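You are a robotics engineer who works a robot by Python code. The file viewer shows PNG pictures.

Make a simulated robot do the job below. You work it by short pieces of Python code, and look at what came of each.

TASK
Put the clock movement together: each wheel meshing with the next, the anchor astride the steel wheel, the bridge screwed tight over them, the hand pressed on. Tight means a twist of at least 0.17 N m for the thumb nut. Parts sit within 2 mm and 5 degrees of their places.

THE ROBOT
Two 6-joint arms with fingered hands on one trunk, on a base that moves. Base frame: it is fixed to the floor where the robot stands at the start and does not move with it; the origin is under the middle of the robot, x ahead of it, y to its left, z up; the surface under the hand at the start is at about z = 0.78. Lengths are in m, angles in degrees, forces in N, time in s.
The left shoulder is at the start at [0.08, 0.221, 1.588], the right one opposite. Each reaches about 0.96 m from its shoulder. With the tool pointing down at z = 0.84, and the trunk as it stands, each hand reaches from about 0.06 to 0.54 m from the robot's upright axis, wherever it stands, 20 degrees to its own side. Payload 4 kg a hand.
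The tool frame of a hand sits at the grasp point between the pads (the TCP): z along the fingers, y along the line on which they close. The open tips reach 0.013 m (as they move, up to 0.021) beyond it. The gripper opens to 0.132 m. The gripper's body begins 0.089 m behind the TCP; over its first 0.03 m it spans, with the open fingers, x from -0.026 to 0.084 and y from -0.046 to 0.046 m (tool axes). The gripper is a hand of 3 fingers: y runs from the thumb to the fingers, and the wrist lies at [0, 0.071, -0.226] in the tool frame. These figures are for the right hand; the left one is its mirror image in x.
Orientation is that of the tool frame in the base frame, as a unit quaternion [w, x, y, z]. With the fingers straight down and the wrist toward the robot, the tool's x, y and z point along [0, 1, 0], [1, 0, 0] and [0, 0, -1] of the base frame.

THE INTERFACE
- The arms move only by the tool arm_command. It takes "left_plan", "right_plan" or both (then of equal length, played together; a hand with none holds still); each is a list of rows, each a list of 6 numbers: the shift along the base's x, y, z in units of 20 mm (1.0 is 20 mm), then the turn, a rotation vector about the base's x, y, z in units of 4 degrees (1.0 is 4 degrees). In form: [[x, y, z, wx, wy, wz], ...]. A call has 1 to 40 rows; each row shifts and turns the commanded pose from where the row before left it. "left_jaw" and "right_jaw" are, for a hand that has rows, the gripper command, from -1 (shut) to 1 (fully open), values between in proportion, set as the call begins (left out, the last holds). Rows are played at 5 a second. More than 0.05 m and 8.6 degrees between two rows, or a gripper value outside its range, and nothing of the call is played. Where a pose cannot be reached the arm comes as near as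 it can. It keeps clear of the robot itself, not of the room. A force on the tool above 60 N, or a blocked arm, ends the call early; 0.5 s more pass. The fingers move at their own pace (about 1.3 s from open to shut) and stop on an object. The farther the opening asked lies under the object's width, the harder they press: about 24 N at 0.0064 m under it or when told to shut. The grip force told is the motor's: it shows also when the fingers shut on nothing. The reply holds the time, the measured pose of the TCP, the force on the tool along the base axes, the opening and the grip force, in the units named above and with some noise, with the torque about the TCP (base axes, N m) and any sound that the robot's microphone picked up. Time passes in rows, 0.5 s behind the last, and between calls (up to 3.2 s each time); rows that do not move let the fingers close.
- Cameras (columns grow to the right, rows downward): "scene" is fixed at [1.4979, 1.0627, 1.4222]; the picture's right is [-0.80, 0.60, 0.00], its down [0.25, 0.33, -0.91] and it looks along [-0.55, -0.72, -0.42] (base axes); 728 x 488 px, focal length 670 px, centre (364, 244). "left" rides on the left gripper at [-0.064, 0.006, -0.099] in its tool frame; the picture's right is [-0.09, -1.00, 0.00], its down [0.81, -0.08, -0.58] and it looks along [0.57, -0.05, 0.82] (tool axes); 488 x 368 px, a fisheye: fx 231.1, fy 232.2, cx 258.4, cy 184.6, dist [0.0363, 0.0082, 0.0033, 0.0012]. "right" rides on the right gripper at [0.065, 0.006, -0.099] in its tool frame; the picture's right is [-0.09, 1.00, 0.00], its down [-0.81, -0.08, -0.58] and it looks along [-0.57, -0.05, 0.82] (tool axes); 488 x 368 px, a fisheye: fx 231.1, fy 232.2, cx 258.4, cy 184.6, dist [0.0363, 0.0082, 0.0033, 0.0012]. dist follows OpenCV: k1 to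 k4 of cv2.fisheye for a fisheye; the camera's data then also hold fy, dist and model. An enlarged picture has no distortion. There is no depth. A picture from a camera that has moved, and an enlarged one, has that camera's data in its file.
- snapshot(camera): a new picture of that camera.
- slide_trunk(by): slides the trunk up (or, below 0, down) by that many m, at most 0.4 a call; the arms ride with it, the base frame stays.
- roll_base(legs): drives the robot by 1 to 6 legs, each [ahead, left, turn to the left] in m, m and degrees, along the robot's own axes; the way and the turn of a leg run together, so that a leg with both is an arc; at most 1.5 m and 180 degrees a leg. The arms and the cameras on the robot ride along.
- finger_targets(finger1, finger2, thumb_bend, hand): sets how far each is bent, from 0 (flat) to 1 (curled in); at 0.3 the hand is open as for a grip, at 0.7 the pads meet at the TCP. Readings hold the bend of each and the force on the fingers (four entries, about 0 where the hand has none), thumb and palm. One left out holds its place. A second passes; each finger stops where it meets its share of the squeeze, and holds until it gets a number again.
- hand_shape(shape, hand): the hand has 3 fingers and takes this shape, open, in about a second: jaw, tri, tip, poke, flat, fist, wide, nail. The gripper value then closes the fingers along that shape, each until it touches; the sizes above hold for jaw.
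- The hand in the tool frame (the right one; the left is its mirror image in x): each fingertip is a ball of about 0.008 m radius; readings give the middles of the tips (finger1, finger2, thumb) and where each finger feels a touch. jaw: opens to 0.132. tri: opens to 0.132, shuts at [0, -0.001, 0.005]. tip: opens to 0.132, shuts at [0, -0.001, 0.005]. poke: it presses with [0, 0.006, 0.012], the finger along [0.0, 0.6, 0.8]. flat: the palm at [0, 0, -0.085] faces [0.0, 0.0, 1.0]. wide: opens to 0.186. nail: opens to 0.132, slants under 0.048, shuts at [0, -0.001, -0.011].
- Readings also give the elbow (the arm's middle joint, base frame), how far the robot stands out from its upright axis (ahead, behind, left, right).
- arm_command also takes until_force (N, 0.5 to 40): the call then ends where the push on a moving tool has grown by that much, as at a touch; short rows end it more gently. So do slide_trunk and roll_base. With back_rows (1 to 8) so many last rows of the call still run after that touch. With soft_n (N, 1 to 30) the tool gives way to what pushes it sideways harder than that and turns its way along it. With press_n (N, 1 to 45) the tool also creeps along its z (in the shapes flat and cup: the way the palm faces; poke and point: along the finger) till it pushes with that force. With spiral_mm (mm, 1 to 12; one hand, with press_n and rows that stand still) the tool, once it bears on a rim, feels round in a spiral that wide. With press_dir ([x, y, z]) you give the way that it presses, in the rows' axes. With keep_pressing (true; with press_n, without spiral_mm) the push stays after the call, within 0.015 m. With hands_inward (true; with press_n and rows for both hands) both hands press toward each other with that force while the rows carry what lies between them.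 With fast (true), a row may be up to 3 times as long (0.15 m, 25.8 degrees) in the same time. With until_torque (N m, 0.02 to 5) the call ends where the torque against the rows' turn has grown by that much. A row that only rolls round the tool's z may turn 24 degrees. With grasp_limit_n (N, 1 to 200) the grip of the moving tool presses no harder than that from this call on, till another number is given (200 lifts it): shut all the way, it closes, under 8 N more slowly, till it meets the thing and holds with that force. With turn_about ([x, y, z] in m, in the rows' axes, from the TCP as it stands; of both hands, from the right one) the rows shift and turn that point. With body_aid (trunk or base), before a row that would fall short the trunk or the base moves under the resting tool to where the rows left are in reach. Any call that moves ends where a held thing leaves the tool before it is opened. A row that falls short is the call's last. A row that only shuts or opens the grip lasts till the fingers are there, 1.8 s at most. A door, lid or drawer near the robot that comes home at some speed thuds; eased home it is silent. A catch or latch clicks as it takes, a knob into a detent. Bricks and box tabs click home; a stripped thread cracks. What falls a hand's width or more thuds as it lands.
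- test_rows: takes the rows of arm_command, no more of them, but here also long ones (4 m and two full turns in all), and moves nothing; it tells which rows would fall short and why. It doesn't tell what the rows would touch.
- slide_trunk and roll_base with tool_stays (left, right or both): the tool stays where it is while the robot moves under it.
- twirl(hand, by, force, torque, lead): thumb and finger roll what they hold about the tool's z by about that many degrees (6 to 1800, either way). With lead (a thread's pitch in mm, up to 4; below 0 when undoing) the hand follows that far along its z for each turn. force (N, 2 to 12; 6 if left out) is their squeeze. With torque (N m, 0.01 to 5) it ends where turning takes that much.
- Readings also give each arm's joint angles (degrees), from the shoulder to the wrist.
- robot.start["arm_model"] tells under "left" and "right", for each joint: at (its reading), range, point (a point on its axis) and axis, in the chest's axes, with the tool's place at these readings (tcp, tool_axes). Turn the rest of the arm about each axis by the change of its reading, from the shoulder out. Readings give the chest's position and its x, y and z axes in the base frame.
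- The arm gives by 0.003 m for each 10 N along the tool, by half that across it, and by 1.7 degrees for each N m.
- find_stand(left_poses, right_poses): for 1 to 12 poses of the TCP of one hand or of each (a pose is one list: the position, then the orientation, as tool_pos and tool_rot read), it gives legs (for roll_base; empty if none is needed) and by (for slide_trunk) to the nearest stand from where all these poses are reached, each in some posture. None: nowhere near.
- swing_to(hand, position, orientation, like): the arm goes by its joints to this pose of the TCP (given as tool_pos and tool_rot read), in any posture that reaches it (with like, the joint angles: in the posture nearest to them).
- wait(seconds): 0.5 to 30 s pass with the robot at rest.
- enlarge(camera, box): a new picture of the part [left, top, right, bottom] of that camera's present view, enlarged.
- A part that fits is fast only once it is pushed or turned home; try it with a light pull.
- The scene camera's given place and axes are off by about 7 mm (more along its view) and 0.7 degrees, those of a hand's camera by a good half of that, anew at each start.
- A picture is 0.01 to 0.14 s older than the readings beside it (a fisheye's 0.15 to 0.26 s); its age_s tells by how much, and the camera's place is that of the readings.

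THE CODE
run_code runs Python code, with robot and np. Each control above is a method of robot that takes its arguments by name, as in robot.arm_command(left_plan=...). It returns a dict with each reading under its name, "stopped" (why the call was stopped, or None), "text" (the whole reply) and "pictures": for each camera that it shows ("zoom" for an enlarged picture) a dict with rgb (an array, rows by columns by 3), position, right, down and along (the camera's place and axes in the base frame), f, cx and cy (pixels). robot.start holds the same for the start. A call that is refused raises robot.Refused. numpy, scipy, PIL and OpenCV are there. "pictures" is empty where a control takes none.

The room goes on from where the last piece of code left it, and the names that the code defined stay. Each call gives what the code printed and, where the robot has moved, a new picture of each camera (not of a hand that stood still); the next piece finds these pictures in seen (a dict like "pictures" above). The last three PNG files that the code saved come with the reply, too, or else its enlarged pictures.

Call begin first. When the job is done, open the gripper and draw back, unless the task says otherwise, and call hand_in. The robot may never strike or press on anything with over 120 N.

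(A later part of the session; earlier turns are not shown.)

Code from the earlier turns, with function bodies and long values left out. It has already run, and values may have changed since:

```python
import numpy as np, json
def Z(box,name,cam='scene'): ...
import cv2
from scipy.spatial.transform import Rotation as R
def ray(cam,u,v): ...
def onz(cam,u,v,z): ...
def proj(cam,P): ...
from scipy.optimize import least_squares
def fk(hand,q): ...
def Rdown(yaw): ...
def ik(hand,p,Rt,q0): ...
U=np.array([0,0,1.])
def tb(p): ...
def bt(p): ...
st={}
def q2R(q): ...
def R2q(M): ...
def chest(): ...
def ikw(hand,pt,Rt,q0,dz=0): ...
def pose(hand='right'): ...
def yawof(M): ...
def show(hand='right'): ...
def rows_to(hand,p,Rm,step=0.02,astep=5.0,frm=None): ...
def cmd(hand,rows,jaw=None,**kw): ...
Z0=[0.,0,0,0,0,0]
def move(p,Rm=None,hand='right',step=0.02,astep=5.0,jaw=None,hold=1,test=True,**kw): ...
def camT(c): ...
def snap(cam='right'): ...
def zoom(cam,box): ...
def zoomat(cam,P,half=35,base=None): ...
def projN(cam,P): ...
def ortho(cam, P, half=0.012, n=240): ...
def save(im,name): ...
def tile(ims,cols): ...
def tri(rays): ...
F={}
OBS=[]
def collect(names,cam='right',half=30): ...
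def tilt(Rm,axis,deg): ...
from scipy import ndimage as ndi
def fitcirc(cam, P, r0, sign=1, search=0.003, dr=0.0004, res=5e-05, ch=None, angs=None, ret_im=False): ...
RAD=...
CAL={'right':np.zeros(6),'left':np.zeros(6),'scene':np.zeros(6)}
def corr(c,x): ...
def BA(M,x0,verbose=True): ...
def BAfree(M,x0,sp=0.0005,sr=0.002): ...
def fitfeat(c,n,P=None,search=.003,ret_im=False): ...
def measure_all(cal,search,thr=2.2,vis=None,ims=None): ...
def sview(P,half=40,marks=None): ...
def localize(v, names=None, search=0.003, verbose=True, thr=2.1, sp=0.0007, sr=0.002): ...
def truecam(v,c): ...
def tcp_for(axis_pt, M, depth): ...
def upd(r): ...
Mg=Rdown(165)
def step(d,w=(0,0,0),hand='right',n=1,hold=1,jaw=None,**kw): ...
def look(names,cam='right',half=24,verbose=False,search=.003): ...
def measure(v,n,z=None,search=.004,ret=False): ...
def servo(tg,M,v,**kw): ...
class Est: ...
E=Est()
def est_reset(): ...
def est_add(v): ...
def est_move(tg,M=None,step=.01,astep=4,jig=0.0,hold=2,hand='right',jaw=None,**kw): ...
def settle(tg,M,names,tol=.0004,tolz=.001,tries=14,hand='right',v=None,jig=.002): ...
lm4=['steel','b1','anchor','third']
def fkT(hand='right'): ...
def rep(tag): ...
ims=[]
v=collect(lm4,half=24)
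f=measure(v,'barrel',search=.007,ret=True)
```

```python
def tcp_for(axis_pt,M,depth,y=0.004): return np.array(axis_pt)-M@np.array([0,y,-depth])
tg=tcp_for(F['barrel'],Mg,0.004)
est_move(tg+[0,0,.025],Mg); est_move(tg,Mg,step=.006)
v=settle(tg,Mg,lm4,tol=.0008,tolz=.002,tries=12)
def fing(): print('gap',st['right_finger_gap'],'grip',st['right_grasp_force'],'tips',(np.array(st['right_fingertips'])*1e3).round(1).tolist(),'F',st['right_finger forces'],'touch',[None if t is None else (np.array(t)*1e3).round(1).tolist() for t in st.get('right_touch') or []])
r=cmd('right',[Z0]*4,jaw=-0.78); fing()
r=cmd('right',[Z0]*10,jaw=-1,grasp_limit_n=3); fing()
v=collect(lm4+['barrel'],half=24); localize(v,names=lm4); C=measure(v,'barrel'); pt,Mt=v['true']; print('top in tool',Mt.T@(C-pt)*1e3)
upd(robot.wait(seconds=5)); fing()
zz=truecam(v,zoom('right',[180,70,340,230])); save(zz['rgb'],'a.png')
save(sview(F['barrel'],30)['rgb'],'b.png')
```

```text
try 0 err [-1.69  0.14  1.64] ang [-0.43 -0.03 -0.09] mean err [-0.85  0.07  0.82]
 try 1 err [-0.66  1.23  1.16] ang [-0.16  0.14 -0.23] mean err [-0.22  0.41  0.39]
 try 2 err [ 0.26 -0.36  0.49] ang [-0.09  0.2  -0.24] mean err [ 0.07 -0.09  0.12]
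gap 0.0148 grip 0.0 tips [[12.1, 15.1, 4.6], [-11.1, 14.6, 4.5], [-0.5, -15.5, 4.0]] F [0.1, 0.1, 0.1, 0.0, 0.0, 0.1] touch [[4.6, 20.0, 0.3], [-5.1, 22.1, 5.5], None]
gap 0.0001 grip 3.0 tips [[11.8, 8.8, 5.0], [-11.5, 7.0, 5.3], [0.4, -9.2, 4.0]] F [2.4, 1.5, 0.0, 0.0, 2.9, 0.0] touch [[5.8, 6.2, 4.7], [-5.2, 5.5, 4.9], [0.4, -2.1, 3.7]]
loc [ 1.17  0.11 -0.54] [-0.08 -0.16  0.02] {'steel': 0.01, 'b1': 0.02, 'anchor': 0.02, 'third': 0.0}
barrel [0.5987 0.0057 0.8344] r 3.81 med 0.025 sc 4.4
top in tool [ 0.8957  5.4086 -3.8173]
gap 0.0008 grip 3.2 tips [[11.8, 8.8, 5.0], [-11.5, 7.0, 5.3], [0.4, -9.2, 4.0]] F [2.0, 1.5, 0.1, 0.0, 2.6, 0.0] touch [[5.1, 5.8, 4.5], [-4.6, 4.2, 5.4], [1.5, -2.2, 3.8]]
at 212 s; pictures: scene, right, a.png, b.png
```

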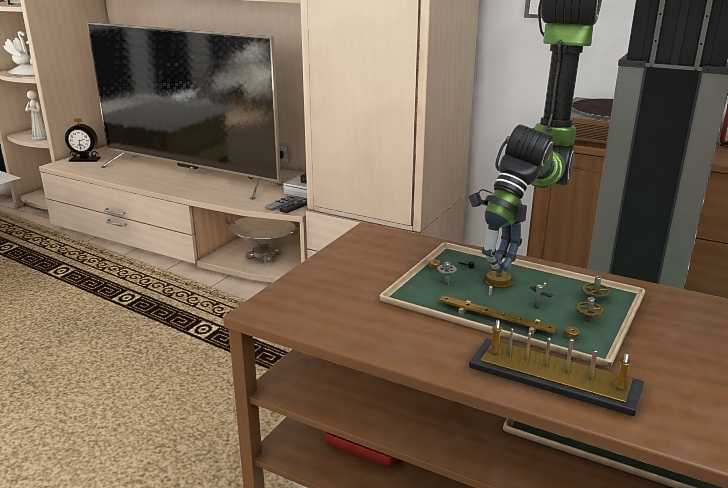

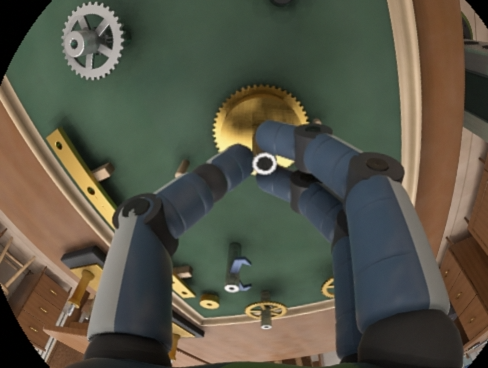

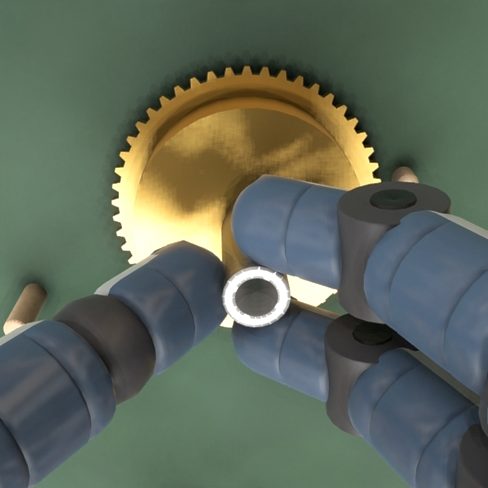

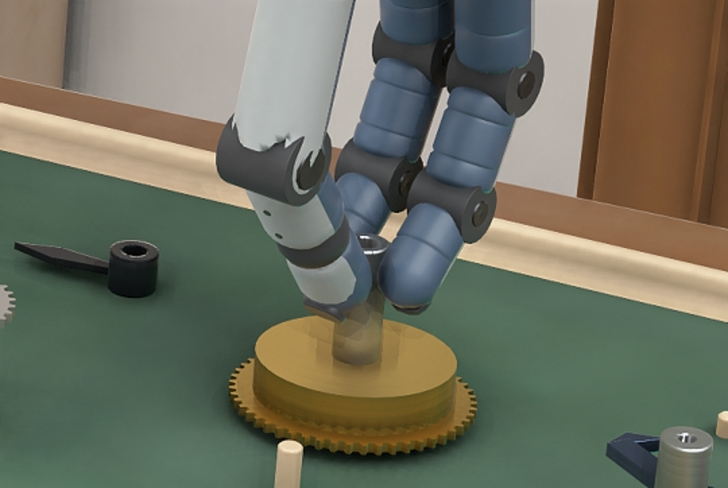

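```python
def meanF(s=1.5,hand='right'):
    r=upd(robot.wait(seconds=s)); return tb(r[hand+'_mean force'])
print(meanF())
step([0,0,6],n=6,hold=1); fing(); print(meanF())
def part_view():
    v=collect(lm4,half=24); localize(v,names=lm4)
    v['top']=zoom('right',[235,135,295,195]); v['big']=zoom('right',[180,70,340,230]); return v
v=part_view(); print(v['true'][0])
upd(robot.wait(seconds=8)); fing()
v2=part_view()
save(tile([v['big']['rgb'],v2['big']['rgb']],2),'a.png'); save(sview(F['barrel'],30)['rgb'],'b.png')
```

```text
[-0.2107  0.1166 -0.08  ]
gap 0.0 grip 3.3 tips [[11.8, 8.8, 5.0], [-11.5, 7.0, 5.3], [0.4, -9.2, 4.0]] F [2.4, 1.5, 0.0, 0.0, 2.6, 0.1] touch [[5.9, 6.4, 5.5], [-4.8, 4.7, 5.1], [0.7, -1.5, 4.0]]
[ 0.1136 -0.0401 -0.98  ]
loc [0.11 0.63 0.46] [-0.02 -0.12  0.05] {'steel': 0.02, 'b1': 0.03, 'anchor': 0.02, 'third': 0.01}
[0.6022 0.0049 0.8356]
gap 0.0 grip 3.1 tips [[11.8, 8.8, 5.0], [-11.5, 7.0, 5.3], [0.4, -9.2, 4.0]] F [2.3, 1.5, 0.0, 0.0, 2.6, 0.1] touch [[5.5, 6.4, 5.4], [-5.3, 5.3, 4.8], [1.0, -1.7, 4.1]]
loc [0.19 0.59 0.55] [-0.02 -0.12  0.05] {'steel': 0.02, 'b1': 0.03, 'anchor': 0.02, 'third': 0.01}
at 224 s; pictures: scene, right, a.png, b.png
```

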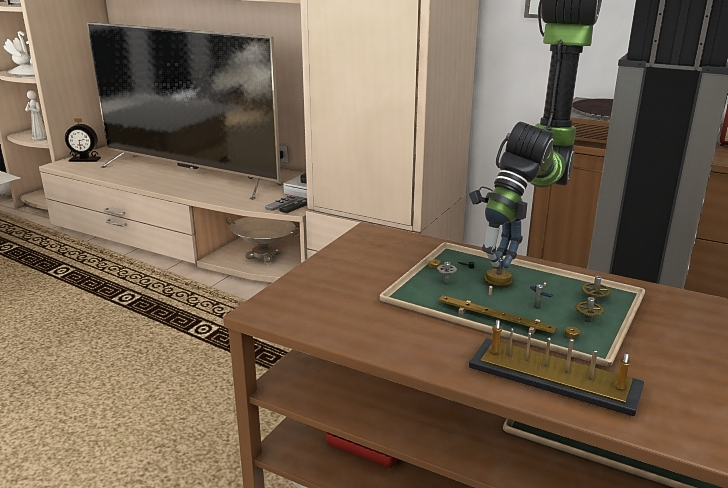

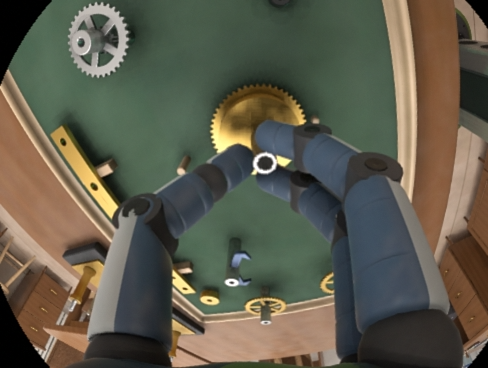

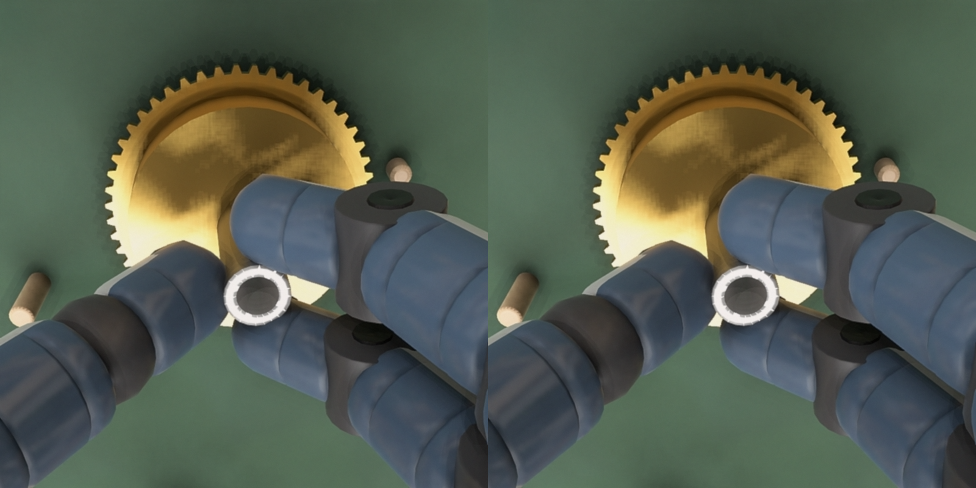

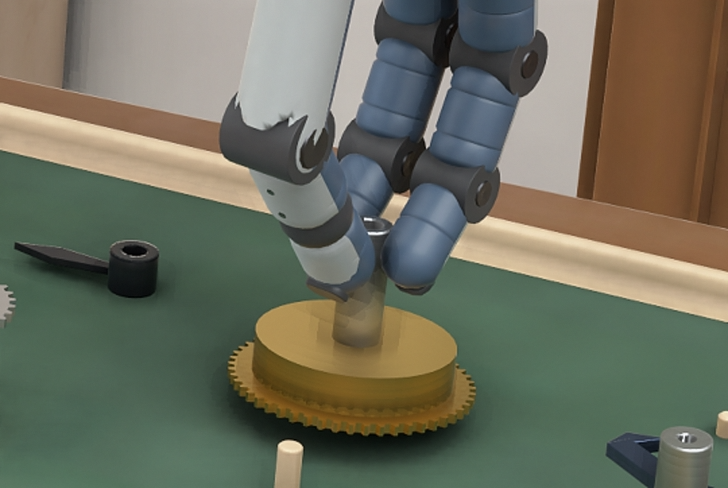

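```python
Fup={k:F[k].copy() for k in('center','third','steel','anchor')}; Fup['barrel']=np.array([.5837,.0571,.8344])
DIM={}; ims=[]
for n,vis,h,r,sg in(('third',(0,1,6,9),.020,.0189,1),('center',(0,3,6),.026,.0214,1),('steel',(13,14),.013,.0139,1),('barrel',(0,4,5,13),.029,.0248,0)):
    rays=[];rs=[]
    for vi in vis:
        v=OBS[vi]
        if n not in v['z']: continue
        if 'dx' not in v: localize(v,names=[k for k in v['z'] if k!='barrel'],verbose=False)
        c=truecam(v,v['z'][n]); f=fitcirc(c,Fup[n]-[0,0,h],r,sg,search=.0015,dr=.0005,res=.0001,ret_im=True)
        o,d=ray(c,*proj(c,f['C'])); q=Fup[n][:2]-o[:2]; t=(q@d[:2])/(d[:2]@d[:2]); P=o+t*d
        k=(o[2]-P[2])/(o[2]-f['C'][2])
        print(n,vi,'h %.2f r %.2f miss %.2f slope %.2f med %.3f sc %.1f'%((Fup[n][2]-P[2])*1e3,f['r']*k*1e3,np.linalg.norm(P[:2]-Fup[n][:2])*1e3,np.hypot(*d[:2])/abs(d[2]),f['med']*1e3,f['score']))
        ims.append(cv2.resize(f['im'],(280,280)))
save(tile(ims,5),'a.png')
```

```text
third 0 h 19.47 r 18.92 miss 0.00 slope 0.96 med 0.021 sc 4.2
third 1 h 19.44 r 18.92 miss 0.02 slope 0.72 med 0.026 sc 4.7
third 6 h 19.43 r 18.92 miss 0.03 slope 0.56 med 0.021 sc 4.7
third 9 h 19.35 r 18.95 miss 0.01 slope 0.70 med 0.032 sc 3.1
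center 0 h 26.45 r 21.93 miss 0.01 slope 0.95 med 0.025 sc 4.2
center 3 h 26.49 r 21.92 miss 0.05 slope 0.73 med 0.023 sc 4.2
center 6 h 26.44 r 21.97 miss 0.01 slope 0.69 med 0.029 sc 2.8
steel 13 h 12.38 r 13.95 miss 0.02 slope 0.35 med 0.021 sc 5.1
steel 14 h 12.37 r 13.92 miss 0.00 slope 0.50 med 0.023 sc 5.2
barrel 0 h 30.99 r 24.92 miss 0.00 slope 0.37 med 0.029 sc 3.0
barrel 4 h 31.06 r 24.95 miss 0.03 slope 0.52 med 0.050 sc 3.0
barrel 5 h 31.13 r 24.92 miss 0.01 slope 0.77 med 0.050 sc 1.8
barrel 13 h 30.97 r 24.93 miss 0.11 slope 0.66 med 0.063 sc 2.9
at 224 s; pictures: a.png
```

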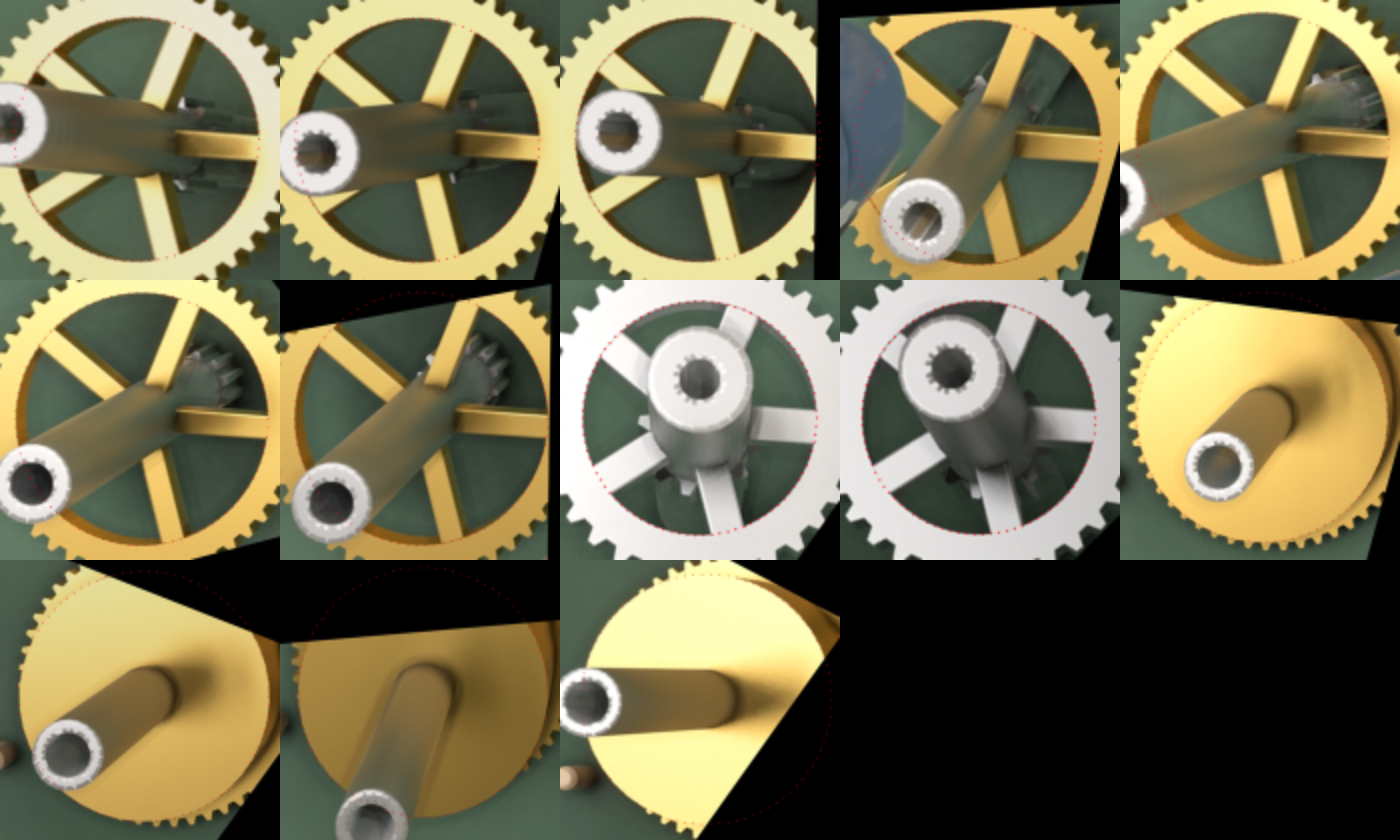

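```python
DIM=dict(third=(.01945,.01893,1),center=(.02645,.02194,1),steel=(.01238,.01394,1),barrel=(.03103,.02493,0))
LEN=0.045
def cam_in(c,p,M):
    d=dict(c); d['position']=M.T@(c['position']-p)
    for k in('right','down','along'): d[k]=M.T@c[k]
    return d
def frame_up(u,xref=np.array([1.,0,0])):
    u=u/np.linalg.norm(u); x=xref-u*(xref@u); x/=np.linalg.norm(x); return np.stack([x,np.cross(u,x),u],1)
def toolcam(c,hand='right',ps=None):
    p,M=ps or pose(hand); return cam_in(corr(c,CAL[hand]),p,M)
def fit_part(ctop,cbig,n,top,up,its=3,search=.004,angs=None,fixdepth=False):
    # cameras and result in the same frame; top = centre of arbor top, up = axis
    h,r,sg=DIM[n]; top=np.array(top,float); up=np.array(up,float)
    for it in range(its):
        Mp=frame_up(up); c1=cam_in(ctop,top,Mp); c2=cam_in(cbig,top,Mp)
        f1=fitcirc(c1,np.zeros(3),RAD[n],1,search=search if it==0 else .0008,ret_im=True)
        f2=fitcirc(c2,np.array([0,0,-h]),r,sg,search=search if it==0 else .0012,dr=.0006 if it==0 else .0003,res=.0001,ret_im=True,angs=angs)
        o=c2['position']; P2=o+(f2['C']-o)*(r/f2['r'] if not fixdepth else 1)
        o1=c1['position']; d=f1['C']-o1; d/=np.linalg.norm(d); b=(P2-o1)@d; t=b-np.sqrt(h*h-(np.sum((P2-o1)**2)-b*b)); P1=o1+t*d
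        up=Mp@(P1-P2)/h; top=top+Mp@P1
    print(n,'top',(top*1e3).round(2),'up',up.round(4),'bottom',((top-LEN*up)*1e3).round(2),'r1 %.2f r2 %.2f sc %.1f %.1f med %.3f %.3f'%(f1['r']*1e3,f2['r']*1e3,f1['score'],f2['score'],f1['med']*1e3,f2['med']*1e3))
    return top,up,tile([cv2.resize(f1['im'],(300,300)),cv2.resize(f2['im'],(300,300))],2)
def inhand(n,top=(0,.005,-.004),up=(0,0,-1),**kw):
    ct=toolcam(zoom('right',[235,135,295,195])); cb=toolcam(zoom('right',[180,70,340,230]))
    return fit_part(ct,cb,n,top,up,**kw)
top,up,im=inhand('barrel',its=4); save(im,'a.png')
print('tilt deg',np.degrees(np.arcsin(up[:2])))
```

```text
barrel top [-0.08  4.25 -3.88] up [ 0.0235  0.0746 -0.9969] bottom [-1.14  0.9  40.98] r1 3.77 r2 24.94 sc 4.2 1.7 med 0.013 0.123
tilt deg [1.3476 4.2771]
at 224 s; pictures: a.png
```

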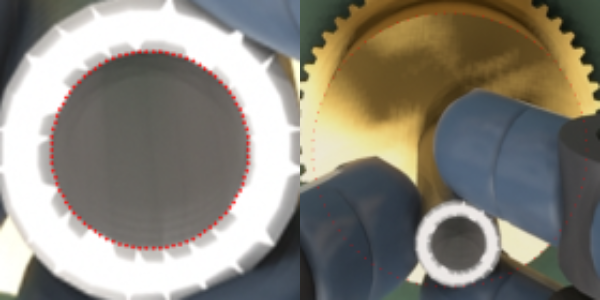

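```python
def teethfit(c,P,rin,rout,angs=(0,360),N=None,ch=(1,0,0),verbose=False):
    # c in a frame whose z is the part axis. angle = atan2(y,x) of that frame
    P=np.array(P,float); th=np.radians(np.arange(angs[0],angs[1],.25)); rr=np.arange(rin,rout,.00004)
    for it in range(3):
        Q=np.stack([P[0]+np.cos(th)[:,None]*rr,P[1]+np.sin(th)[:,None]*rr,np.full((len(th),len(rr)),P[2])],-1)
        u,v=projN(c,Q); im=cv2.remap(c['rgb'],u.astype(np.float32),v.astype(np.float32),cv2.INTER_LINEAR)
        g=im.astype(float)@np.array(ch,float); ok=(u.min(1)>1)&(v.min(1)>1)&(u.max(1)<c['rgb'].shape[1]-2)&(v.max(1)<c['rgb'].shape[0]-2)
        hi=g[:,:8].mean(1); lo=g[:,-8:].mean(1); ok&=(hi-lo>40)
        thr=lo+.6*(hi-lo); e=rr[0]+np.cumprod(g>thr[:,None],1).sum(1)*.00004
        if N is None:
            N=max(range(20,70),key=lambda k:abs(((e-ndi.uniform_filter1d(e,60))*np.exp(1j*k*th))[ok].sum()))
        B=np.stack([np.ones_like(th),np.cos(th),np.sin(th)]+[f(k*N*th) for k in(1,2,3) for f in(np.cos,np.sin)],1)
        s=least_squares(lambda x:(B@x-e*1e3)[ok],np.r_[np.median(e[ok])*1e3,np.zeros(8)],loss='soft_l1',f_scale=.1); x=s.x*1e-3
        P=P+[x[1],x[2],0]
    prof=x[0]+B[:,3:]@x[3:]
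    return dict(C=P,r=x[0],N=N,phase=np.degrees(np.arctan2(x[4],x[3]))/N,tip=prof.max(),root=prof.min(),med=np.median(abs(s.fun)),n=ok.mean(),im=im.transpose(1,0,2))
v=OBS[0]; c=truecam(v,v['z']['barrel'])
for vi in (0,4,13,18,19,20):
    v=OBS[vi]
    if 'barrel' not in v['z'] or 'dx' not in v: continue
    Pb=Fup['barrel'] if vi<15 else np.array([.614,.004,.8344])
    c=truecam(v,v['z']['barrel']); f=teethfit(c,Pb-[0,0,.040],.0265,.032)
    o,d=ray(c,*proj(c,f['C'])); q=Pb[:2]-o[:2]; t=(q@d[:2])/(d[:2]@d[:2]); P=o+t*d; k=(o[2]-P[2])/(o[2]-f['C'][2])
    print(vi,'h %.2f r %.2f tip %.2f root %.2f N %d n %.2f med %.2f'%((Pb[2]-P[2])*1e3,f['r']*k*1e3,f['tip']*k*1e3,f['root']*k*1e3,f['N'],f['n'],f['med']))
for n,vi,rin,rout in(('third',6,.021,.0265),('center',0,.024,.029),('center',3,.024,.029),('steel',13,.016,.0215),('steel',14,.016,.0215)):
    v=OBS[vi]; c=truecam(v,v['z'][n]); f=teethfit(c,Fup[n]-[0,0,DIM[n][0]],rin,rout)
    print(n,((f['C']-Fup[n])*1e3).round(2),'r %.2f tip %.2f root %.2f N %d n %.2f med %.2f phase %.1f'%(f['r']*1e3,f['tip']*1e3,f['root']*1e3,f['N'],f['n'],f['med'],f['phase']))
```

```text
0 h 40.64 r 29.57 tip 30.40 root 29.01 N 50 n 0.53 med 0.23
4 h 40.31 r 29.91 tip 30.37 root 29.26 N 52 n 0.47 med 0.44
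13 h 33.04 r 26.30 tip 26.38 root 26.22 N 44 n 0.40 med 0.23
third [  0.03  -0.01 -19.45] r 23.82 tip 24.82 root 23.08 N 41 n 0.65 med 0.05 phase -1.8
center [  0.04  -0.05 -26.45] r 26.84 tip 27.81 root 26.11 N 46 n 0.96 med 0.05 phase 3.8
center [ -0.01  -0.09 -26.45] r 26.83 tip 27.81 root 26.09 N 46 n 0.80 med 0.05 phase 3.8
steel [ -0.01   0.03 -12.38] r 18.83 tip 19.84 root 18.09 N 32 n 0.85 med 0.05 phase 3.9
steel [ -0.01  -0.   -12.38] r 18.79 tip 19.79 root 18.05 N 32 n 0.88 med 0.05 phase 3.9
at 224 s; pictures: none, as the robot has not moved
```

```python
for vi in (0,4,5,1):
    v=OBS[vi]; Pb=Fup['barrel']
    c=truecam(v,v['z']['barrel']); f=teethfit(c,Pb-[0,0,.0405],.0278,.0325,N=51)
    o,d=ray(c,*proj(c,f['C'])); q=Pb[:2]-o[:2]; t=(q@d[:2])/(d[:2]@d[:2]); P=o+t*d; k=(o[2]-P[2])/(o[2]-f['C'][2])
    print(vi,'h %.2f r %.2f tip %.2f root %.2f N %d n %.2f med %.2f'%((Pb[2]-P[2])*1e3,f['r']*k*1e3,f['tip']*k*1e3,f['root']*k*1e3,f['N'],f['n'],f['med']))
cb=toolcam(zoom('right',[180,70,340,230])); Mp=frame_up(up); c2=cam_in(cb,top,Mp)
for N in (50,51,52):
    f=teethfit(c2,[0,0,-.0405],.0278,.0325,angs=(-95,95),N=N); print((f['C']*1e3).round(2),'r %.2f tip %.2f root %.2f N %d n %.2f med %.2f'%(f['r']*1e3,f['tip']*1e3,f['root']*1e3,f['N'],f['n'],f['med']))
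def draw_circ(im,c,P,up,r,col=(255,0,0),sc=1,n=72):
    Mp=frame_up(np.array(up,float))
    for a in np.arange(n)*2*np.pi/n:
        u,v=proj(c,P+r*(Mp[:,0]*np.cos(a)+Mp[:,1]*np.sin(a))); cv2.circle(im,(int(round((u+.5)*sc-.5)),int(round((v+.5)*sc-.5))),1,col,-1)
pt,Mt=v2['true']; z=sview(F['barrel']-[0,0,.015],30); im=cv2.resize(z['rgb'],None,fx=1.5,fy=1.5)
for h,r in((0,.006),(.031,.025),(.0405,.0308)): draw_circ(im,z,pt+Mt@(top-up*h),Mt@up,r,sc=1.5)
save(im,'a.png')
```

```text
0 h 41.48 r 29.85 tip 30.80 root 29.16 N 51 n 0.51 med 0.08
4 h 39.73 r 29.72 tip 29.92 root 29.37 N 51 n 0.47 med 0.46
5 h 36.75 r 29.00 tip 29.28 root 28.75 N 51 n 0.46 med 0.67
1 h 40.39 r 31.36 tip 31.50 root 31.21 N 51 n 0.29 med 0.20
[  0.41  -0.   -40.5 ] r 29.61 tip 30.43 root 28.96 N 50 n 0.95 med 0.25
[  0.37  -0.03 -40.5 ] r 29.65 tip 30.62 root 28.92 N 51 n 0.95 med 0.05
[  0.41  -0.03 -40.5 ] r 29.62 tip 30.40 root 28.97 N 52 n 0.95 med 0.25
at 224 s; pictures: a.png
```

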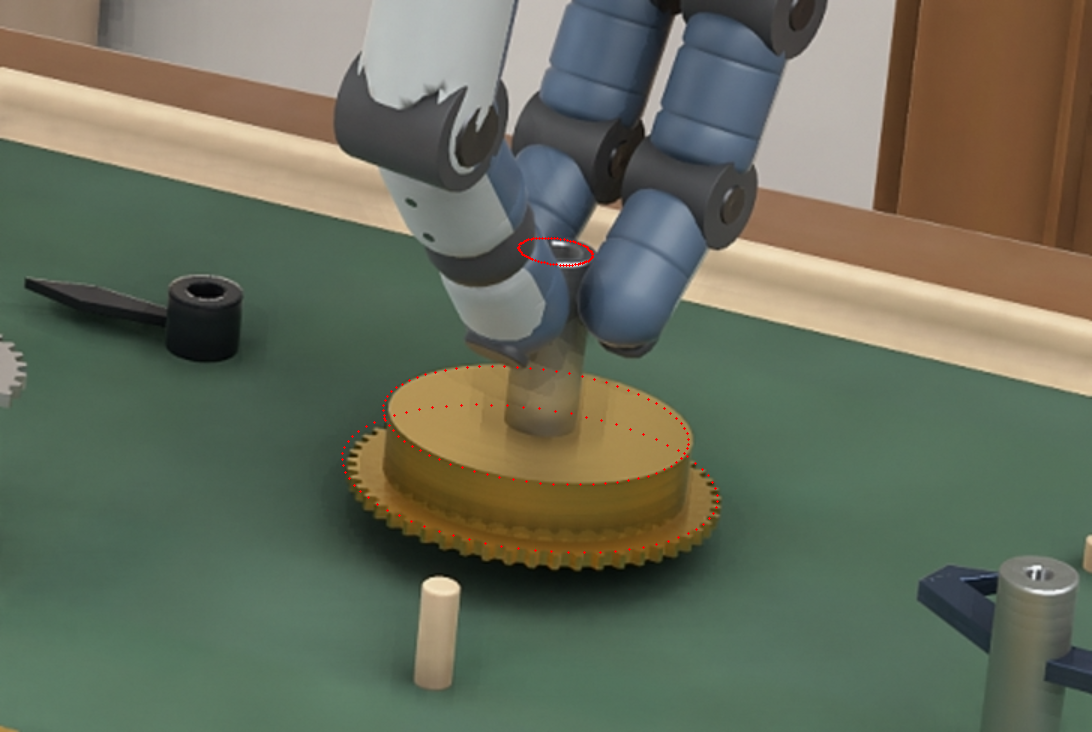

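```python
def upright(yaw,up):
    M=Rdown(yaw); u=M@up; ax=np.cross(u,U); ang=np.arcsin(np.linalg.norm(ax))
    return R.from_rotvec(ax/(np.linalg.norm(ax)+1e-12)*ang).as_matrix()@M
PTOP={'p1':.8535,'p2':.8535,'p3':.8535,'p4':.8622,'p5':.8535}
def tcp_bottom(P,M,bot): return np.array(P)-M@bot
bot=top-LEN*up
est_reset(); est_add(v2)
est_move(np.r_[E.p[:2],.93],step=.008)
Mp5=upright(178,up)
tg=tcp_bottom([F['p5'][0],F['p5'][1],PTOP['p5']+.03],Mp5,bot)
est_move(tg,Mp5,step=.012); show(); fing()
tg=tcp_bottom([F['p5'][0],F['p5'][1],PTOP['p5']+.012],Mp5,bot)
est_move(tg,Mp5,step=.006); show()
lmp=['p2','p3','p4','nut1','third','b6']
v=look(lmp,verbose=True); est_add(v)
top,up,im=inhand('barrel',top,up,its=2,search=.001); save(im,'a.png')
pt,Mt=v['true']; print('bottom - pin',(pt+Mt@(top-LEN*up)-F['p5'])*1e3,'axis',Mt@up)
save(sview(F['p5']+[0,0,.01],45)['rgb'],'b.png')
```

```text
right t 234.4 pos [0.8718 0.2445 0.9242] yaw 177.95 z [-0.074  -0.0249 -0.9969] F [-0.6  1.  -1.2] M [ 0.02 -0.02 -0.01] gap 0.0 grip 3.0 stop None
gap 0.0 grip 3.0 tips [[11.8, 8.8, 5.0], [-11.5, 7.0, 5.3], [0.4, -9.2, 4.0]] F [2.3, 1.5, 0.0, 0.1, 2.4, 0.1] touch [[6.1, 6.6, 4.5], [-5.0, 4.5, 4.6], [0.9, -2.2, 5.3]]
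right t 235.7 pos [0.8727 0.2441 0.9071] yaw 177.95 z [-0.074  -0.0249 -0.9969] F [ 1.5 -0.8 -1.6] M [-0.03 -0.04 -0.02] gap 0.0 grip 3.2 stop None
loc [-1.73 -0.11 -0.33] [ 0.03  0.06 -0.07] {'p3': 0.01, 'p4': 0.03, 'nut1': 0.06, 'third': 0.05, 'b6': 0.04}
barrel top [ 1.02  5.14 -3.4 ] up [ 0.0165  0.0898 -0.9958] bottom [ 0.28  1.11 41.41] r1 3.79 r2 24.89 sc 4.1 1.7 med 0.014 0.199
bottom - pin [ 0.8444 -1.8412 12.6662] axis [-0.0153  0.011   0.9998]
at 236 s; pictures: scene, right, a.png, b.png
```

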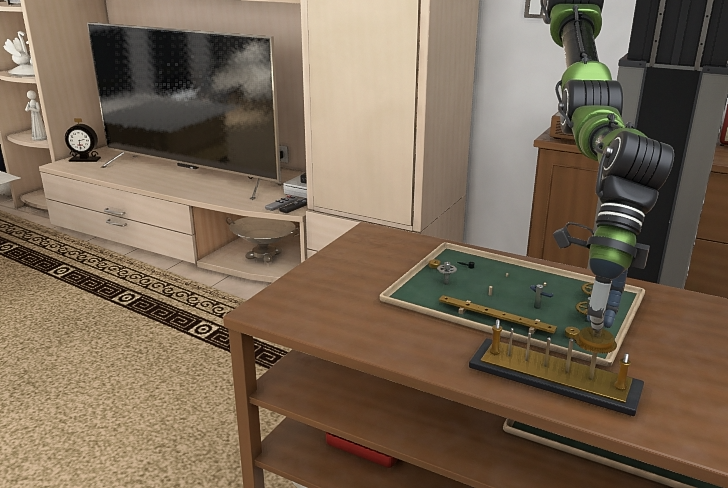

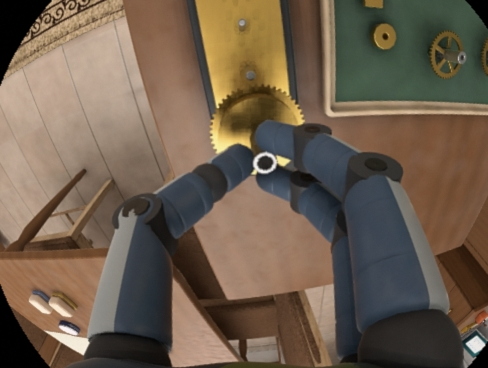

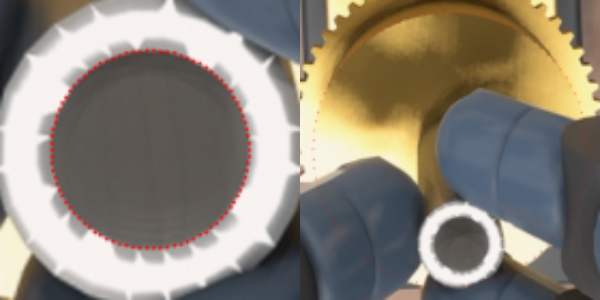

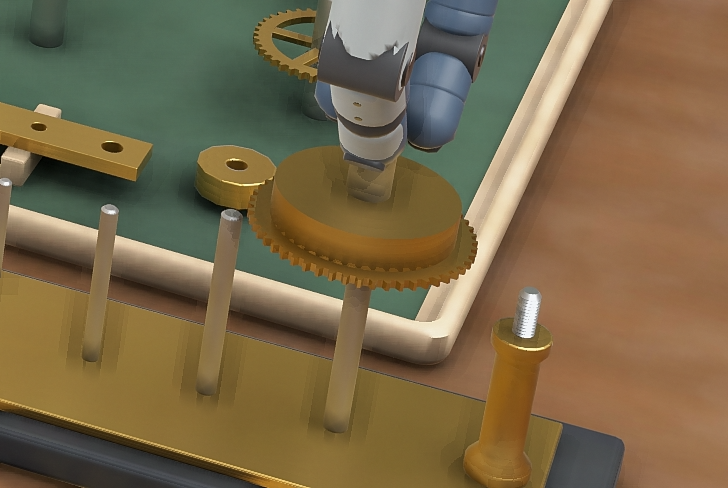

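```python
arr=[]
for i,o in enumerate(OBS):
    if o['cam']!='right': continue
    c=cam_in(o['base'],*o['pose']); zs=[np.abs(z['position']-o['base']['position']).max() for z in o['z'].values()]
    arr.append(np.r_[c['position']*1e3,c['along'],c['right'],max(zs)*1e3])
arr=np.array(arr); print(arr[:20].round(3)); print(arr[-8:].round(3)); print(arr.mean(0),arr.std(0))
```

```text
[[ 63.465   6.752 -98.192  -0.573  -0.054   0.818  -0.092   0.996   0.001   0.   ]
 [ 65.248   6.137 -99.01   -0.575  -0.052   0.817  -0.093   0.996  -0.002   0.   ]
 [ 65.226   5.152 -96.432  -0.572  -0.053   0.818  -0.09    0.996   0.002   0.   ]
 [ 65.24    6.792 -98.748  -0.572  -0.054   0.818  -0.092   0.996   0.001   0.   ]
 [ 63.464   5.072 -98.603  -0.573  -0.053   0.818  -0.093   0.996  -0.      0.   ]
 [ 66.308   6.325 -97.312  -0.574  -0.053   0.817  -0.095   0.995  -0.002   0.   ]
 [ 66.671   6.73  -99.078  -0.572  -0.056   0.819  -0.093   0.996   0.003   0.   ]
 [ 64.753   5.994 -98.343  -0.572  -0.052   0.818  -0.093   0.996  -0.001   0.   ]
 [ 64.812   6.997 -99.214  -0.573  -0.056   0.818  -0.095   0.995   0.002   0.   ]
 [ 65.963   5.58  -98.606  -0.575  -0.053   0.817  -0.093   0.996  -0.001   0.   ]
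 [ 66.66    6.167 -98.566  -0.574  -0.053   0.817  -0.094   0.996  -0.001   0.   ]
 [ 64.489   5.057 -99.261  -0.575  -0.054   0.817  -0.092   0.996   0.001   0.   ]
 [ 65.405   4.285 -97.727  -0.572  -0.054   0.819  -0.094   0.996  -0.      0.   ]
 [ 64.15    6.521 -99.158  -0.571  -0.053   0.819  -0.094   0.996  -0.001   0.   ]
 [ 64.167   5.453 -99.73   -0.574  -0.053   0.817  -0.091   0.996   0.      0.   ]
 [ 66.254   6.861 -99.11   -0.572  -0.053   0.819  -0.092   0.996  -0.001   0.   ]
 [ 66.209   5.866 -98.51   -0.571  -0.056   0.819  -0.094   0.996   0.003   0.   ]
 [ 65.76    4.176 -98.615  -0.571  -0.054   0.819  -0.093   0.996   0.002   0.   ]
 [ 65.486   5.791 -99.616  -0.572  -0.056   0.818  -0.093   0.996   0.003   0.   ]
 [ 65.387   5.775 -99.516  -0.572  -0.056   0.818  -0.093   0.996   0.003   0.   ]]
[[ 64.782   5.918 -99.591  -0.572  -0.053   0.818  -0.093   0.996  -0.001   0.   ]
 [ 64.355   5.331 -99.146  -0.573  -0.055   0.818  -0.095   0.996   0.001   0.   ]
 [ 65.383   5.336 -97.915  -0.575  -0.052   0.817  -0.093   0.996  -0.002   0.   ]
 [ 65.395   6.554 -98.208  -0.575  -0.052   0.817  -0.092   0.996  -0.001   0.   ]
 [ 65.411   6.455 -98.208  -0.575  -0.052   0.817  -0.092   0.996  -0.001   0.   ]
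 [ 64.428   4.988 -98.719  -0.575  -0.053   0.817  -0.092   0.996   0.      0.   ]
 [ 64.412   5.086 -98.619  -0.575  -0.053   0.817  -0.092   0.996   0.      0.   ]
 [ 65.783   5.831 -98.971  -0.574  -0.053   0.817  -0.092   0.996  -0.001   0.   ]]
[ 65.1715   6.1125 -98.7927  -0.5729  -0.0546   0.8178  -0.0936   0.9956   0.0009   0.    ] [0.9099 0.8494 0.8558 0.0011 0.0014 0.0007 0.0012 0.0001 0.0014 0.    ]
at 236 s; pictures: none, as the robot has not moved
```

```python
def Rcam(c): return np.stack([c['right'],c['down'],c['along']],1)
cs=[cam_in(o['base'],*o['pose']) for o in OBS if o['cam']=='right']
CT={'right':(np.mean([c['position'] for c in cs],0),R.from_matrix([Rcam(c) for c in cs]).mean().as_matrix())}
print(CT)
def tool_from_cam(c,hand):
    pc,Rc=CT[hand]; u,_,vt=np.linalg.svd(Rcam(c)); M=u@vt@Rc.T; return c['position']-M@pc,M
def toolcam(c,hand='right'):
    d=dict(c); d['position']=CT[hand][0]; d['right'],d['down'],d['along']=CT[hand][1].T
    return corr(d,CAL[hand])
def fixobs(v):
    x=v['dx']; Rv=R.from_rotvec(x[3:]).as_matrix(); p0=v['pose'][0]
    p,M=tool_from_cam(v['base'],v['cam']); v['true']=(p0+Rv@(p-p0)+x[:3],Rv@M)
for o in OBS:
    if 'dx' in o: fixobs(o)
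_loc=localize
def localize(v,**kw):
    x=_loc(v,**kw); fixobs(v); return x
prev=None
for i,o in enumerate(OBS):
    if i>=18 and 'dx' in o: print(i,(o['true'][0]*1e3).round(2),'read-true',((o['pose'][0]-o['true'][0])*1e3).round(1),np.degrees(o['true'][1][:2,2]).round(2),round(yawof(o['true'][1]),2))
```

```text
{'right': (array([ 0.0652,  0.0061, -0.0988]), array([[-0.0936, -0.8143, -0.5729],
       [ 0.9956, -0.076 , -0.0546],
       [ 0.0009, -0.5755,  0.8178]]))}
18 [619.29   1.45 868.72] read-true [-0.5  0.1 -0.5] [ 0.26 -0.23] 165.2
19 [619.23   1.45 868.67] read-true [-0.5  0.  -0.5] [ 0.25 -0.24] 165.2
20 [620.13   1.84 869.14] read-true [-0.9 -0.4  0.3] [ 0.26 -0.23] 165.2
21 [621.39   1.67 869.65] read-true [-0.3 -1.2  1.2] [ 0.27 -0.23] 165.2
22 [620.2    1.97 869.33] read-true [-0.5 -1.  -0.4] [ 0.25 -0.24] 165.19
23 [619.92   2.06 869.55] read-true [-0.2 -1.1 -0.6] [ 0.25 -0.23] 165.2
24 [619.6    2.71 869.12] read-true [ 0.4 -0.9 -0.4] [ 0.24 -0.23] 165.18
25 [619.46   2.92 868.99] read-true [ 0.6 -1.1 -0.1] [ 0.25 -0.24] 165.19
26 [619.55   2.91 869.47] read-true [ 0.6 -1.2 -0.3] [ 0.26 -0.23] 165.2
27 [618.82   2.24 868.9 ] read-true [ 0.  -0.4 -0.2] [ 0.25 -0.23] 165.2
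28 [619.17   1.49 868.45] read-true [-0.   0.3 -0.3] [ 0.26 -0.23] 165.2
29 [619.29   1.52 864.32] read-true [-0.5 -1.6 -0.8] [ 0.27 -0.23] 165.2
30 [619.13   1.53 867.44] read-true [-0.9 -0.7  0.9] [ 0.24 -0.24] 165.19
31 [619.2    1.51 868.64] read-true [-0.9 -0.6  0.1] [ 0.26 -0.24] 165.19
32 [619.26   1.49 868.19] read-true [-0.9 -0.6 -0.1] [ 0.27 -0.23] 165.2
33 [619.32   1.46 870.53] read-true [-0.6 -0.6  0.7] [ 0.26 -0.24] 165.2
34 [619.3    1.45 870.5 ] read-true [-1.8 -0.6 -0. ] [ 0.25 -0.24] 165.2
35 [619.3    1.47 868.62] read-true [-1.3 -0.6 -1. ] [ 0.24 -0.23] 165.19
36 [619.19   1.41 877.38] read-true [-0.5 -0.7  0.7] [ 0.23 -0.23] 165.2
37 [619.13   1.41 869.5 ] read-true [-0.9  0.5 -1.6] [ 0.25 -0.24] 165.19
38 [619.39   1.39 876.48] read-true [-1.2 -0.3  0.5] [ 0.25 -0.23] 165.2
39 [619.31   1.32 868.71] read-true [-1.1 -0.8 -0.2] [ 0.25 -0.24] 165.19
40 [618.26   0.82 888.04] read-true [-0.6 -0.7  0.2] [ 0.23 -0.21] 165.19
41 [618.72   1.25 888.26] read-true [-0.9 -0.9 -0.1] [ 0.23 -0.22] 165.2
42 [618.84   1.25 887.85] read-true [ 0.1 -0.9 -0.5] [ 0.24 -0.22] 165.2
43 [618.76   1.26 887.68] read-true [ 0.2 -0.9 -0.8] [ 0.25 -0.23] 165.19
44 [618.81   1.28 887.11] read-true [-0.  -0.8 -0.7] [ 0.24 -0.23] 165.19
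45 [616.37   3.94 832.19] read-true [-0.9 -0.5  0.4] [ 0.28 -0.24] 165.18
46 [619.03   2.7  829.24] read-true [-0.2 -0.  -0.5] [-0.06  0.26] 164.7
47 [618.36   3.29 830.17] read-true [-0.6 -0.2 -1.6] [-0.06  0.24] 164.71
48 [616.94   3.36 831.03] read-true [0.2 0.3 0.3] [-0.07  0.21] 164.76
49 [617.29   2.67 830.63] read-true [ 0.3 -1.2  0.7] [-0.08  0.22] 165.22
50 [616.98   3.22 829.5 ] read-true [-1.7 -0.4  0.1] [-0.07  0.23] 165.22
51 [617.     3.29 829.31] read-true [-1.6 -0.5  0.2] [-0.08  0.23] 165.22
52 [617.96   3.54 829.12] read-true [-0.5 -0.2  0.2] [ 0.08 -0.25] 165.2
53 [617.71   3.4  829.12] read-true [-0.4 -0.1  0.6] [ 0.08 -0.25] 165.22
54 [617.58   3.39 829.53] read-true [-0.9 -0.1 -0.5] [ 0.07 -0.3 ] 165.19
55 [618.12   3.59 829.31] read-true [-0.5  0.1 -1.1] [ 0.05 -0.26] 165.19
56 [618.17   3.56 830.  ] read-true [ 0.3 -0.5 -0.7] [ 0.07 -0.27] 165.2
57 [618.11   3.7  830.41] read-true [-1.5 -0.3  0.3] [0.1  0.12] 164.84
58 [618.27   3.58 830.02] read-true [-1.6 -0.2  0.2] [0.14 0.16] 164.88
59 [617.79   2.39 851.95] read-true [-0.4 -0.9  1.1] [0.15 0.14] 164.86
60 [617.63   2.18 852.85] read-true [-0.4 -0.7  0.2] [0.09 0.14] 164.86
61 [617.65   2.18 852.86] read-true [-0.4 -0.7  0.2] [0.09 0.14] 164.87
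62 [617.65   2.18 852.85] read-true [-0.4 -0.7  0.2] [0.09 0.15] 164.87
63 [617.6    2.22 853.26] read-true [-0.3 -0.7  0.2] [0.06 0.12] 164.84
64 [618.02   3.39 853.78] read-true [-0.3 -1.  -0.7] [0.08 0.12] 164.86
65 [618.16   3.46 853.94] read-true [ 1.  -0.4  0.2] [0.07 0.1 ] 164.84
66 [618.6    2.76 854.34] read-true [ 0.6  0.2 -0.1] [0.06 0.07] 164.82
67 [618.56   2.78 854.33] read-true [ 0.7  0.1 -0.2] [0.06 0.07] 164.82
68 [618.58   2.77 854.34] read-true [ 0.6  0.2 -0.1] [0.06 0.07] 164.82
69 [618.57   2.77 854.33] read-true [ 0.6  0.2 -0.1] [0.06 0.07] 164.82
70 [619.41   3.06 854.58] read-true [-0.1  0.5  0.7] [0.06 0.15] 164.87
71 [619.53   3.12 854.68] read-true [-0.3  0.4  0.7] [0.08 0.16] 164.87
72 [619.6    3.11 854.34] read-true [-0.2  0.4  0.6] [0.08 0.16] 164.87
73 [619.72   3.23 854.24] read-true [ 1.  -0.3  0.7] [0.07 0.12] 164.84
74 [620.46   3.63 854.6 ] read-true [ 0.4 -0.7  0.4] [0.08 0.12] 164.84
75 [620.45   3.61 854.6 ] read-true [ 0.4 -0.7  0.4] [0.08 0.12] 164.84
76 [620.53   3.6  854.15] read-true [ 0.4 -0.7  0.2] [0.09 0.12] 164.84
77 [619.74   3.08 853.46] read-true [-0.  -0.   0.6] [0.11 0.16] 164.87
78 [620.01   3.27 853.02] read-true [-0.1 -0.1  1.1] [0.09 0.15] 164.87
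79 [620.11   3.26 852.73] read-true [-0.1 -0.1  0.9] [0.1  0.15] 164.87
80 [620.17   3.26 852.06] read-true [-0.4 -0.1 -0.5] [0.1  0.15] 164.87
81 [620.21   3.28 851.51] read-true [ 0.1 -0.3 -1.1] [0.1  0.12] 164.84
82 [620.26   3.2  850.89] read-true [ 0.2 -0.3 -1. ] [0.11 0.16] 164.87
83 [615.73   2.96 832.14] read-true [-0.8 -0.6 -0.9] [0.05 0.1 ] 164.82
84 [616.37   4.07 830.58] read-true [-0.5  0.8 -0.5] [0.13 0.15] 164.86
85 [616.86   3.22 830.4 ] read-true [-1.  -0.5 -1.1] [0.1  0.05] 164.81
86 [616.84   2.96 830.75] read-true [-0.3 -0.7 -1. ] [0.14 0.14] 164.85
87 [616.79   2.95 831.09] read-true [-0.2 -0.7 -1.5] [0.13 0.08] 164.82
88 [616.78   2.91 831.4 ] read-true [-0.2 -0.8 -1.4] [0.12 0.07] 164.82
89 [616.75   2.77 830.69] read-true [-0.3 -0.7 -1.1] [0.14 0.13] 164.84
90 [617.19   1.97 831.28] read-true [-1.2 -0.1  0. ] [0.1  0.06] 164.83
91 [617.15   1.71 830.92] read-true [-1.3  0.1  0.1] [0.05 0.12] 165.37
92 [617.04   1.67 830.23] read-true [-1.  -0.2 -0.4] [0.04 0.11] 165.37
93 [617.09   1.7  830.73] read-true [-0.7  0.8 -0.7] [0.03 0.1 ] 165.36
94 [617.66  -0.48 858.56] read-true [-0.  -1.  -1.2] [-0.    0.11] 165.36
95 [603.59   6.37 832.43] read-true [-1.1 -1.1 -0.4] [ 0.02 -0.39] 164.84
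96 [604.06   6.74 830.82] read-true [-2. -0. -0.] [-0.24  0.01] 164.83
97 [603.85   5.42 830.44] read-true [-0.8 -0.4  0.8] [-0.25  0.05] 164.84
98 [603.56   5.3  830.1 ] read-true [-0.6 -0.2  1. ] [-0.26  0.01] 164.82
99 [603.38   5.55 835.6 ] read-true [-1.3 -1.3 -0.5] [-0.23  0.05] 164.84
100 [603.37   5.55 835.6 ] read-true [-1.3 -1.3 -0.5] [-0.23  0.04] 164.84
101 [870.98 243.52 907.02] read-true [1.7 0.6 0.1] [-4.37 -1.33] 177.98
at 236 s; pictures: none, as the robot has not moved
```

```python
top,up,im=fit_part(toolcam(v2['top']),toolcam(v2['big']),'barrel',(0,.005,-.004),up,its=4,angs=np.arange(0,360,3))
c2=cam_in(toolcam(v2['big']),top,frame_up(up)); f=teethfit(c2,[0,0,-.0415],.0278,.0325,angs=(-95,95),N=51); print('teeth',f['C']*1e3,f['r'])
t_,u_,im2=inhand('barrel',top,up,its=2,search=.001)
bot=top-LEN*up
def align(P,M,pt_tool,names,tol=.0002,tolz=.0007,tries=8,hand='right',atol=.6,step=.005,v=None):
    # bring tool-frame point pt_tool to P with orientation M, by vision
    for i in range(tries):
        if v is None or i: v=look(names,cam=hand)
        pt,Mt=v['true']; e=pt+Mt@pt_tool-P; a=R.from_matrix(M@Mt.T).as_rotvec()
        print(' align',i,'err',(e*1e3).round(2),'ang',np.degrees(-a).round(2),'n',len(v['z']))
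        big=np.degrees(np.linalg.norm(a))>atol
        if np.hypot(e[0],e[1])<tol and abs(e[2])<tolz and not big: return v
        if i==tries-1: break
        M2=M if big else Mt; tg=P-M2@pt_tool
        if abs(e[2])<tolz: tg[2]=pt[2]+((Mt-M2)@pt_tool)[2]
        rows=rows_to(hand,tg,M2,step,3,frm=(pt,Mt)); r=cmd(hand,rows+[Z0]*2)
        if r['stopped']: print('STOPPED',r['stopped']); return v
    print('not aligned'); return v
Mp5=upright(178,up)
v=align(np.array([F['p5'][0],F['p5'][1],PTOP['p5']+.003]),Mp5,bot,lmp,atol=.4)
print('axis',v['true'][1]@up, meanF())
save(tile([im,im2],1),'a.png'); save(sview(F['p5']+[0,0,.0],35)['rgb'],'b.png')
```

```text
barrel top [ 0.82  5.16 -3.87] up [ 0.0208  0.0749 -0.997 ] bottom [-0.11  1.79 40.99] r1 3.77 r2 24.93 sc 4.2 1.7 med 0.013 0.129
teeth [ -0.0106  -0.0654 -41.5   ] 0.02986348980275676
barrel top [ 0.52  5.19 -3.17] up [ 0.0153  0.0911 -0.9957] bottom [-0.17  1.09 41.64] r1 3.79 r2 24.92 sc 4.1 1.7 med 0.014 0.217
 align 0 err [ 0.21 -1.87  9.78] ang [-0.29  0.04  0.05] n 5
 align 1 err [ 0.92 -0.18  0.19] ang [-0.33  0.06  0.03] n 5
 align 2 err [ 0.13  0.19 -1.2 ] ang [-0.37 -0.03  0.03] n 5
 align 3 err [-0.66 -0.83 -0.47] ang [-0.35  0.05  0.02] n 5
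 align 4 err [-0.04  0.28  0.31] ang [-0.36  0.03  0.03] n 5
 align 5 err [-0.11  0.77  0.2 ] ang [-0.35  0.04  0.03] n 5
 align 6 err [0.31 0.3  0.83] ang [-0.33 -0.02  0.02] n 5
 align 7 err [-0.19 -0.58 -0.37] ang [-0.39  0.03  0.  ] n 5
not aligned
axis [0.0005 0.0068 1.    ] [-0.2686  0.1098 -1.1   ]
at 242 s; pictures: scene, right, a.png, b.png
```

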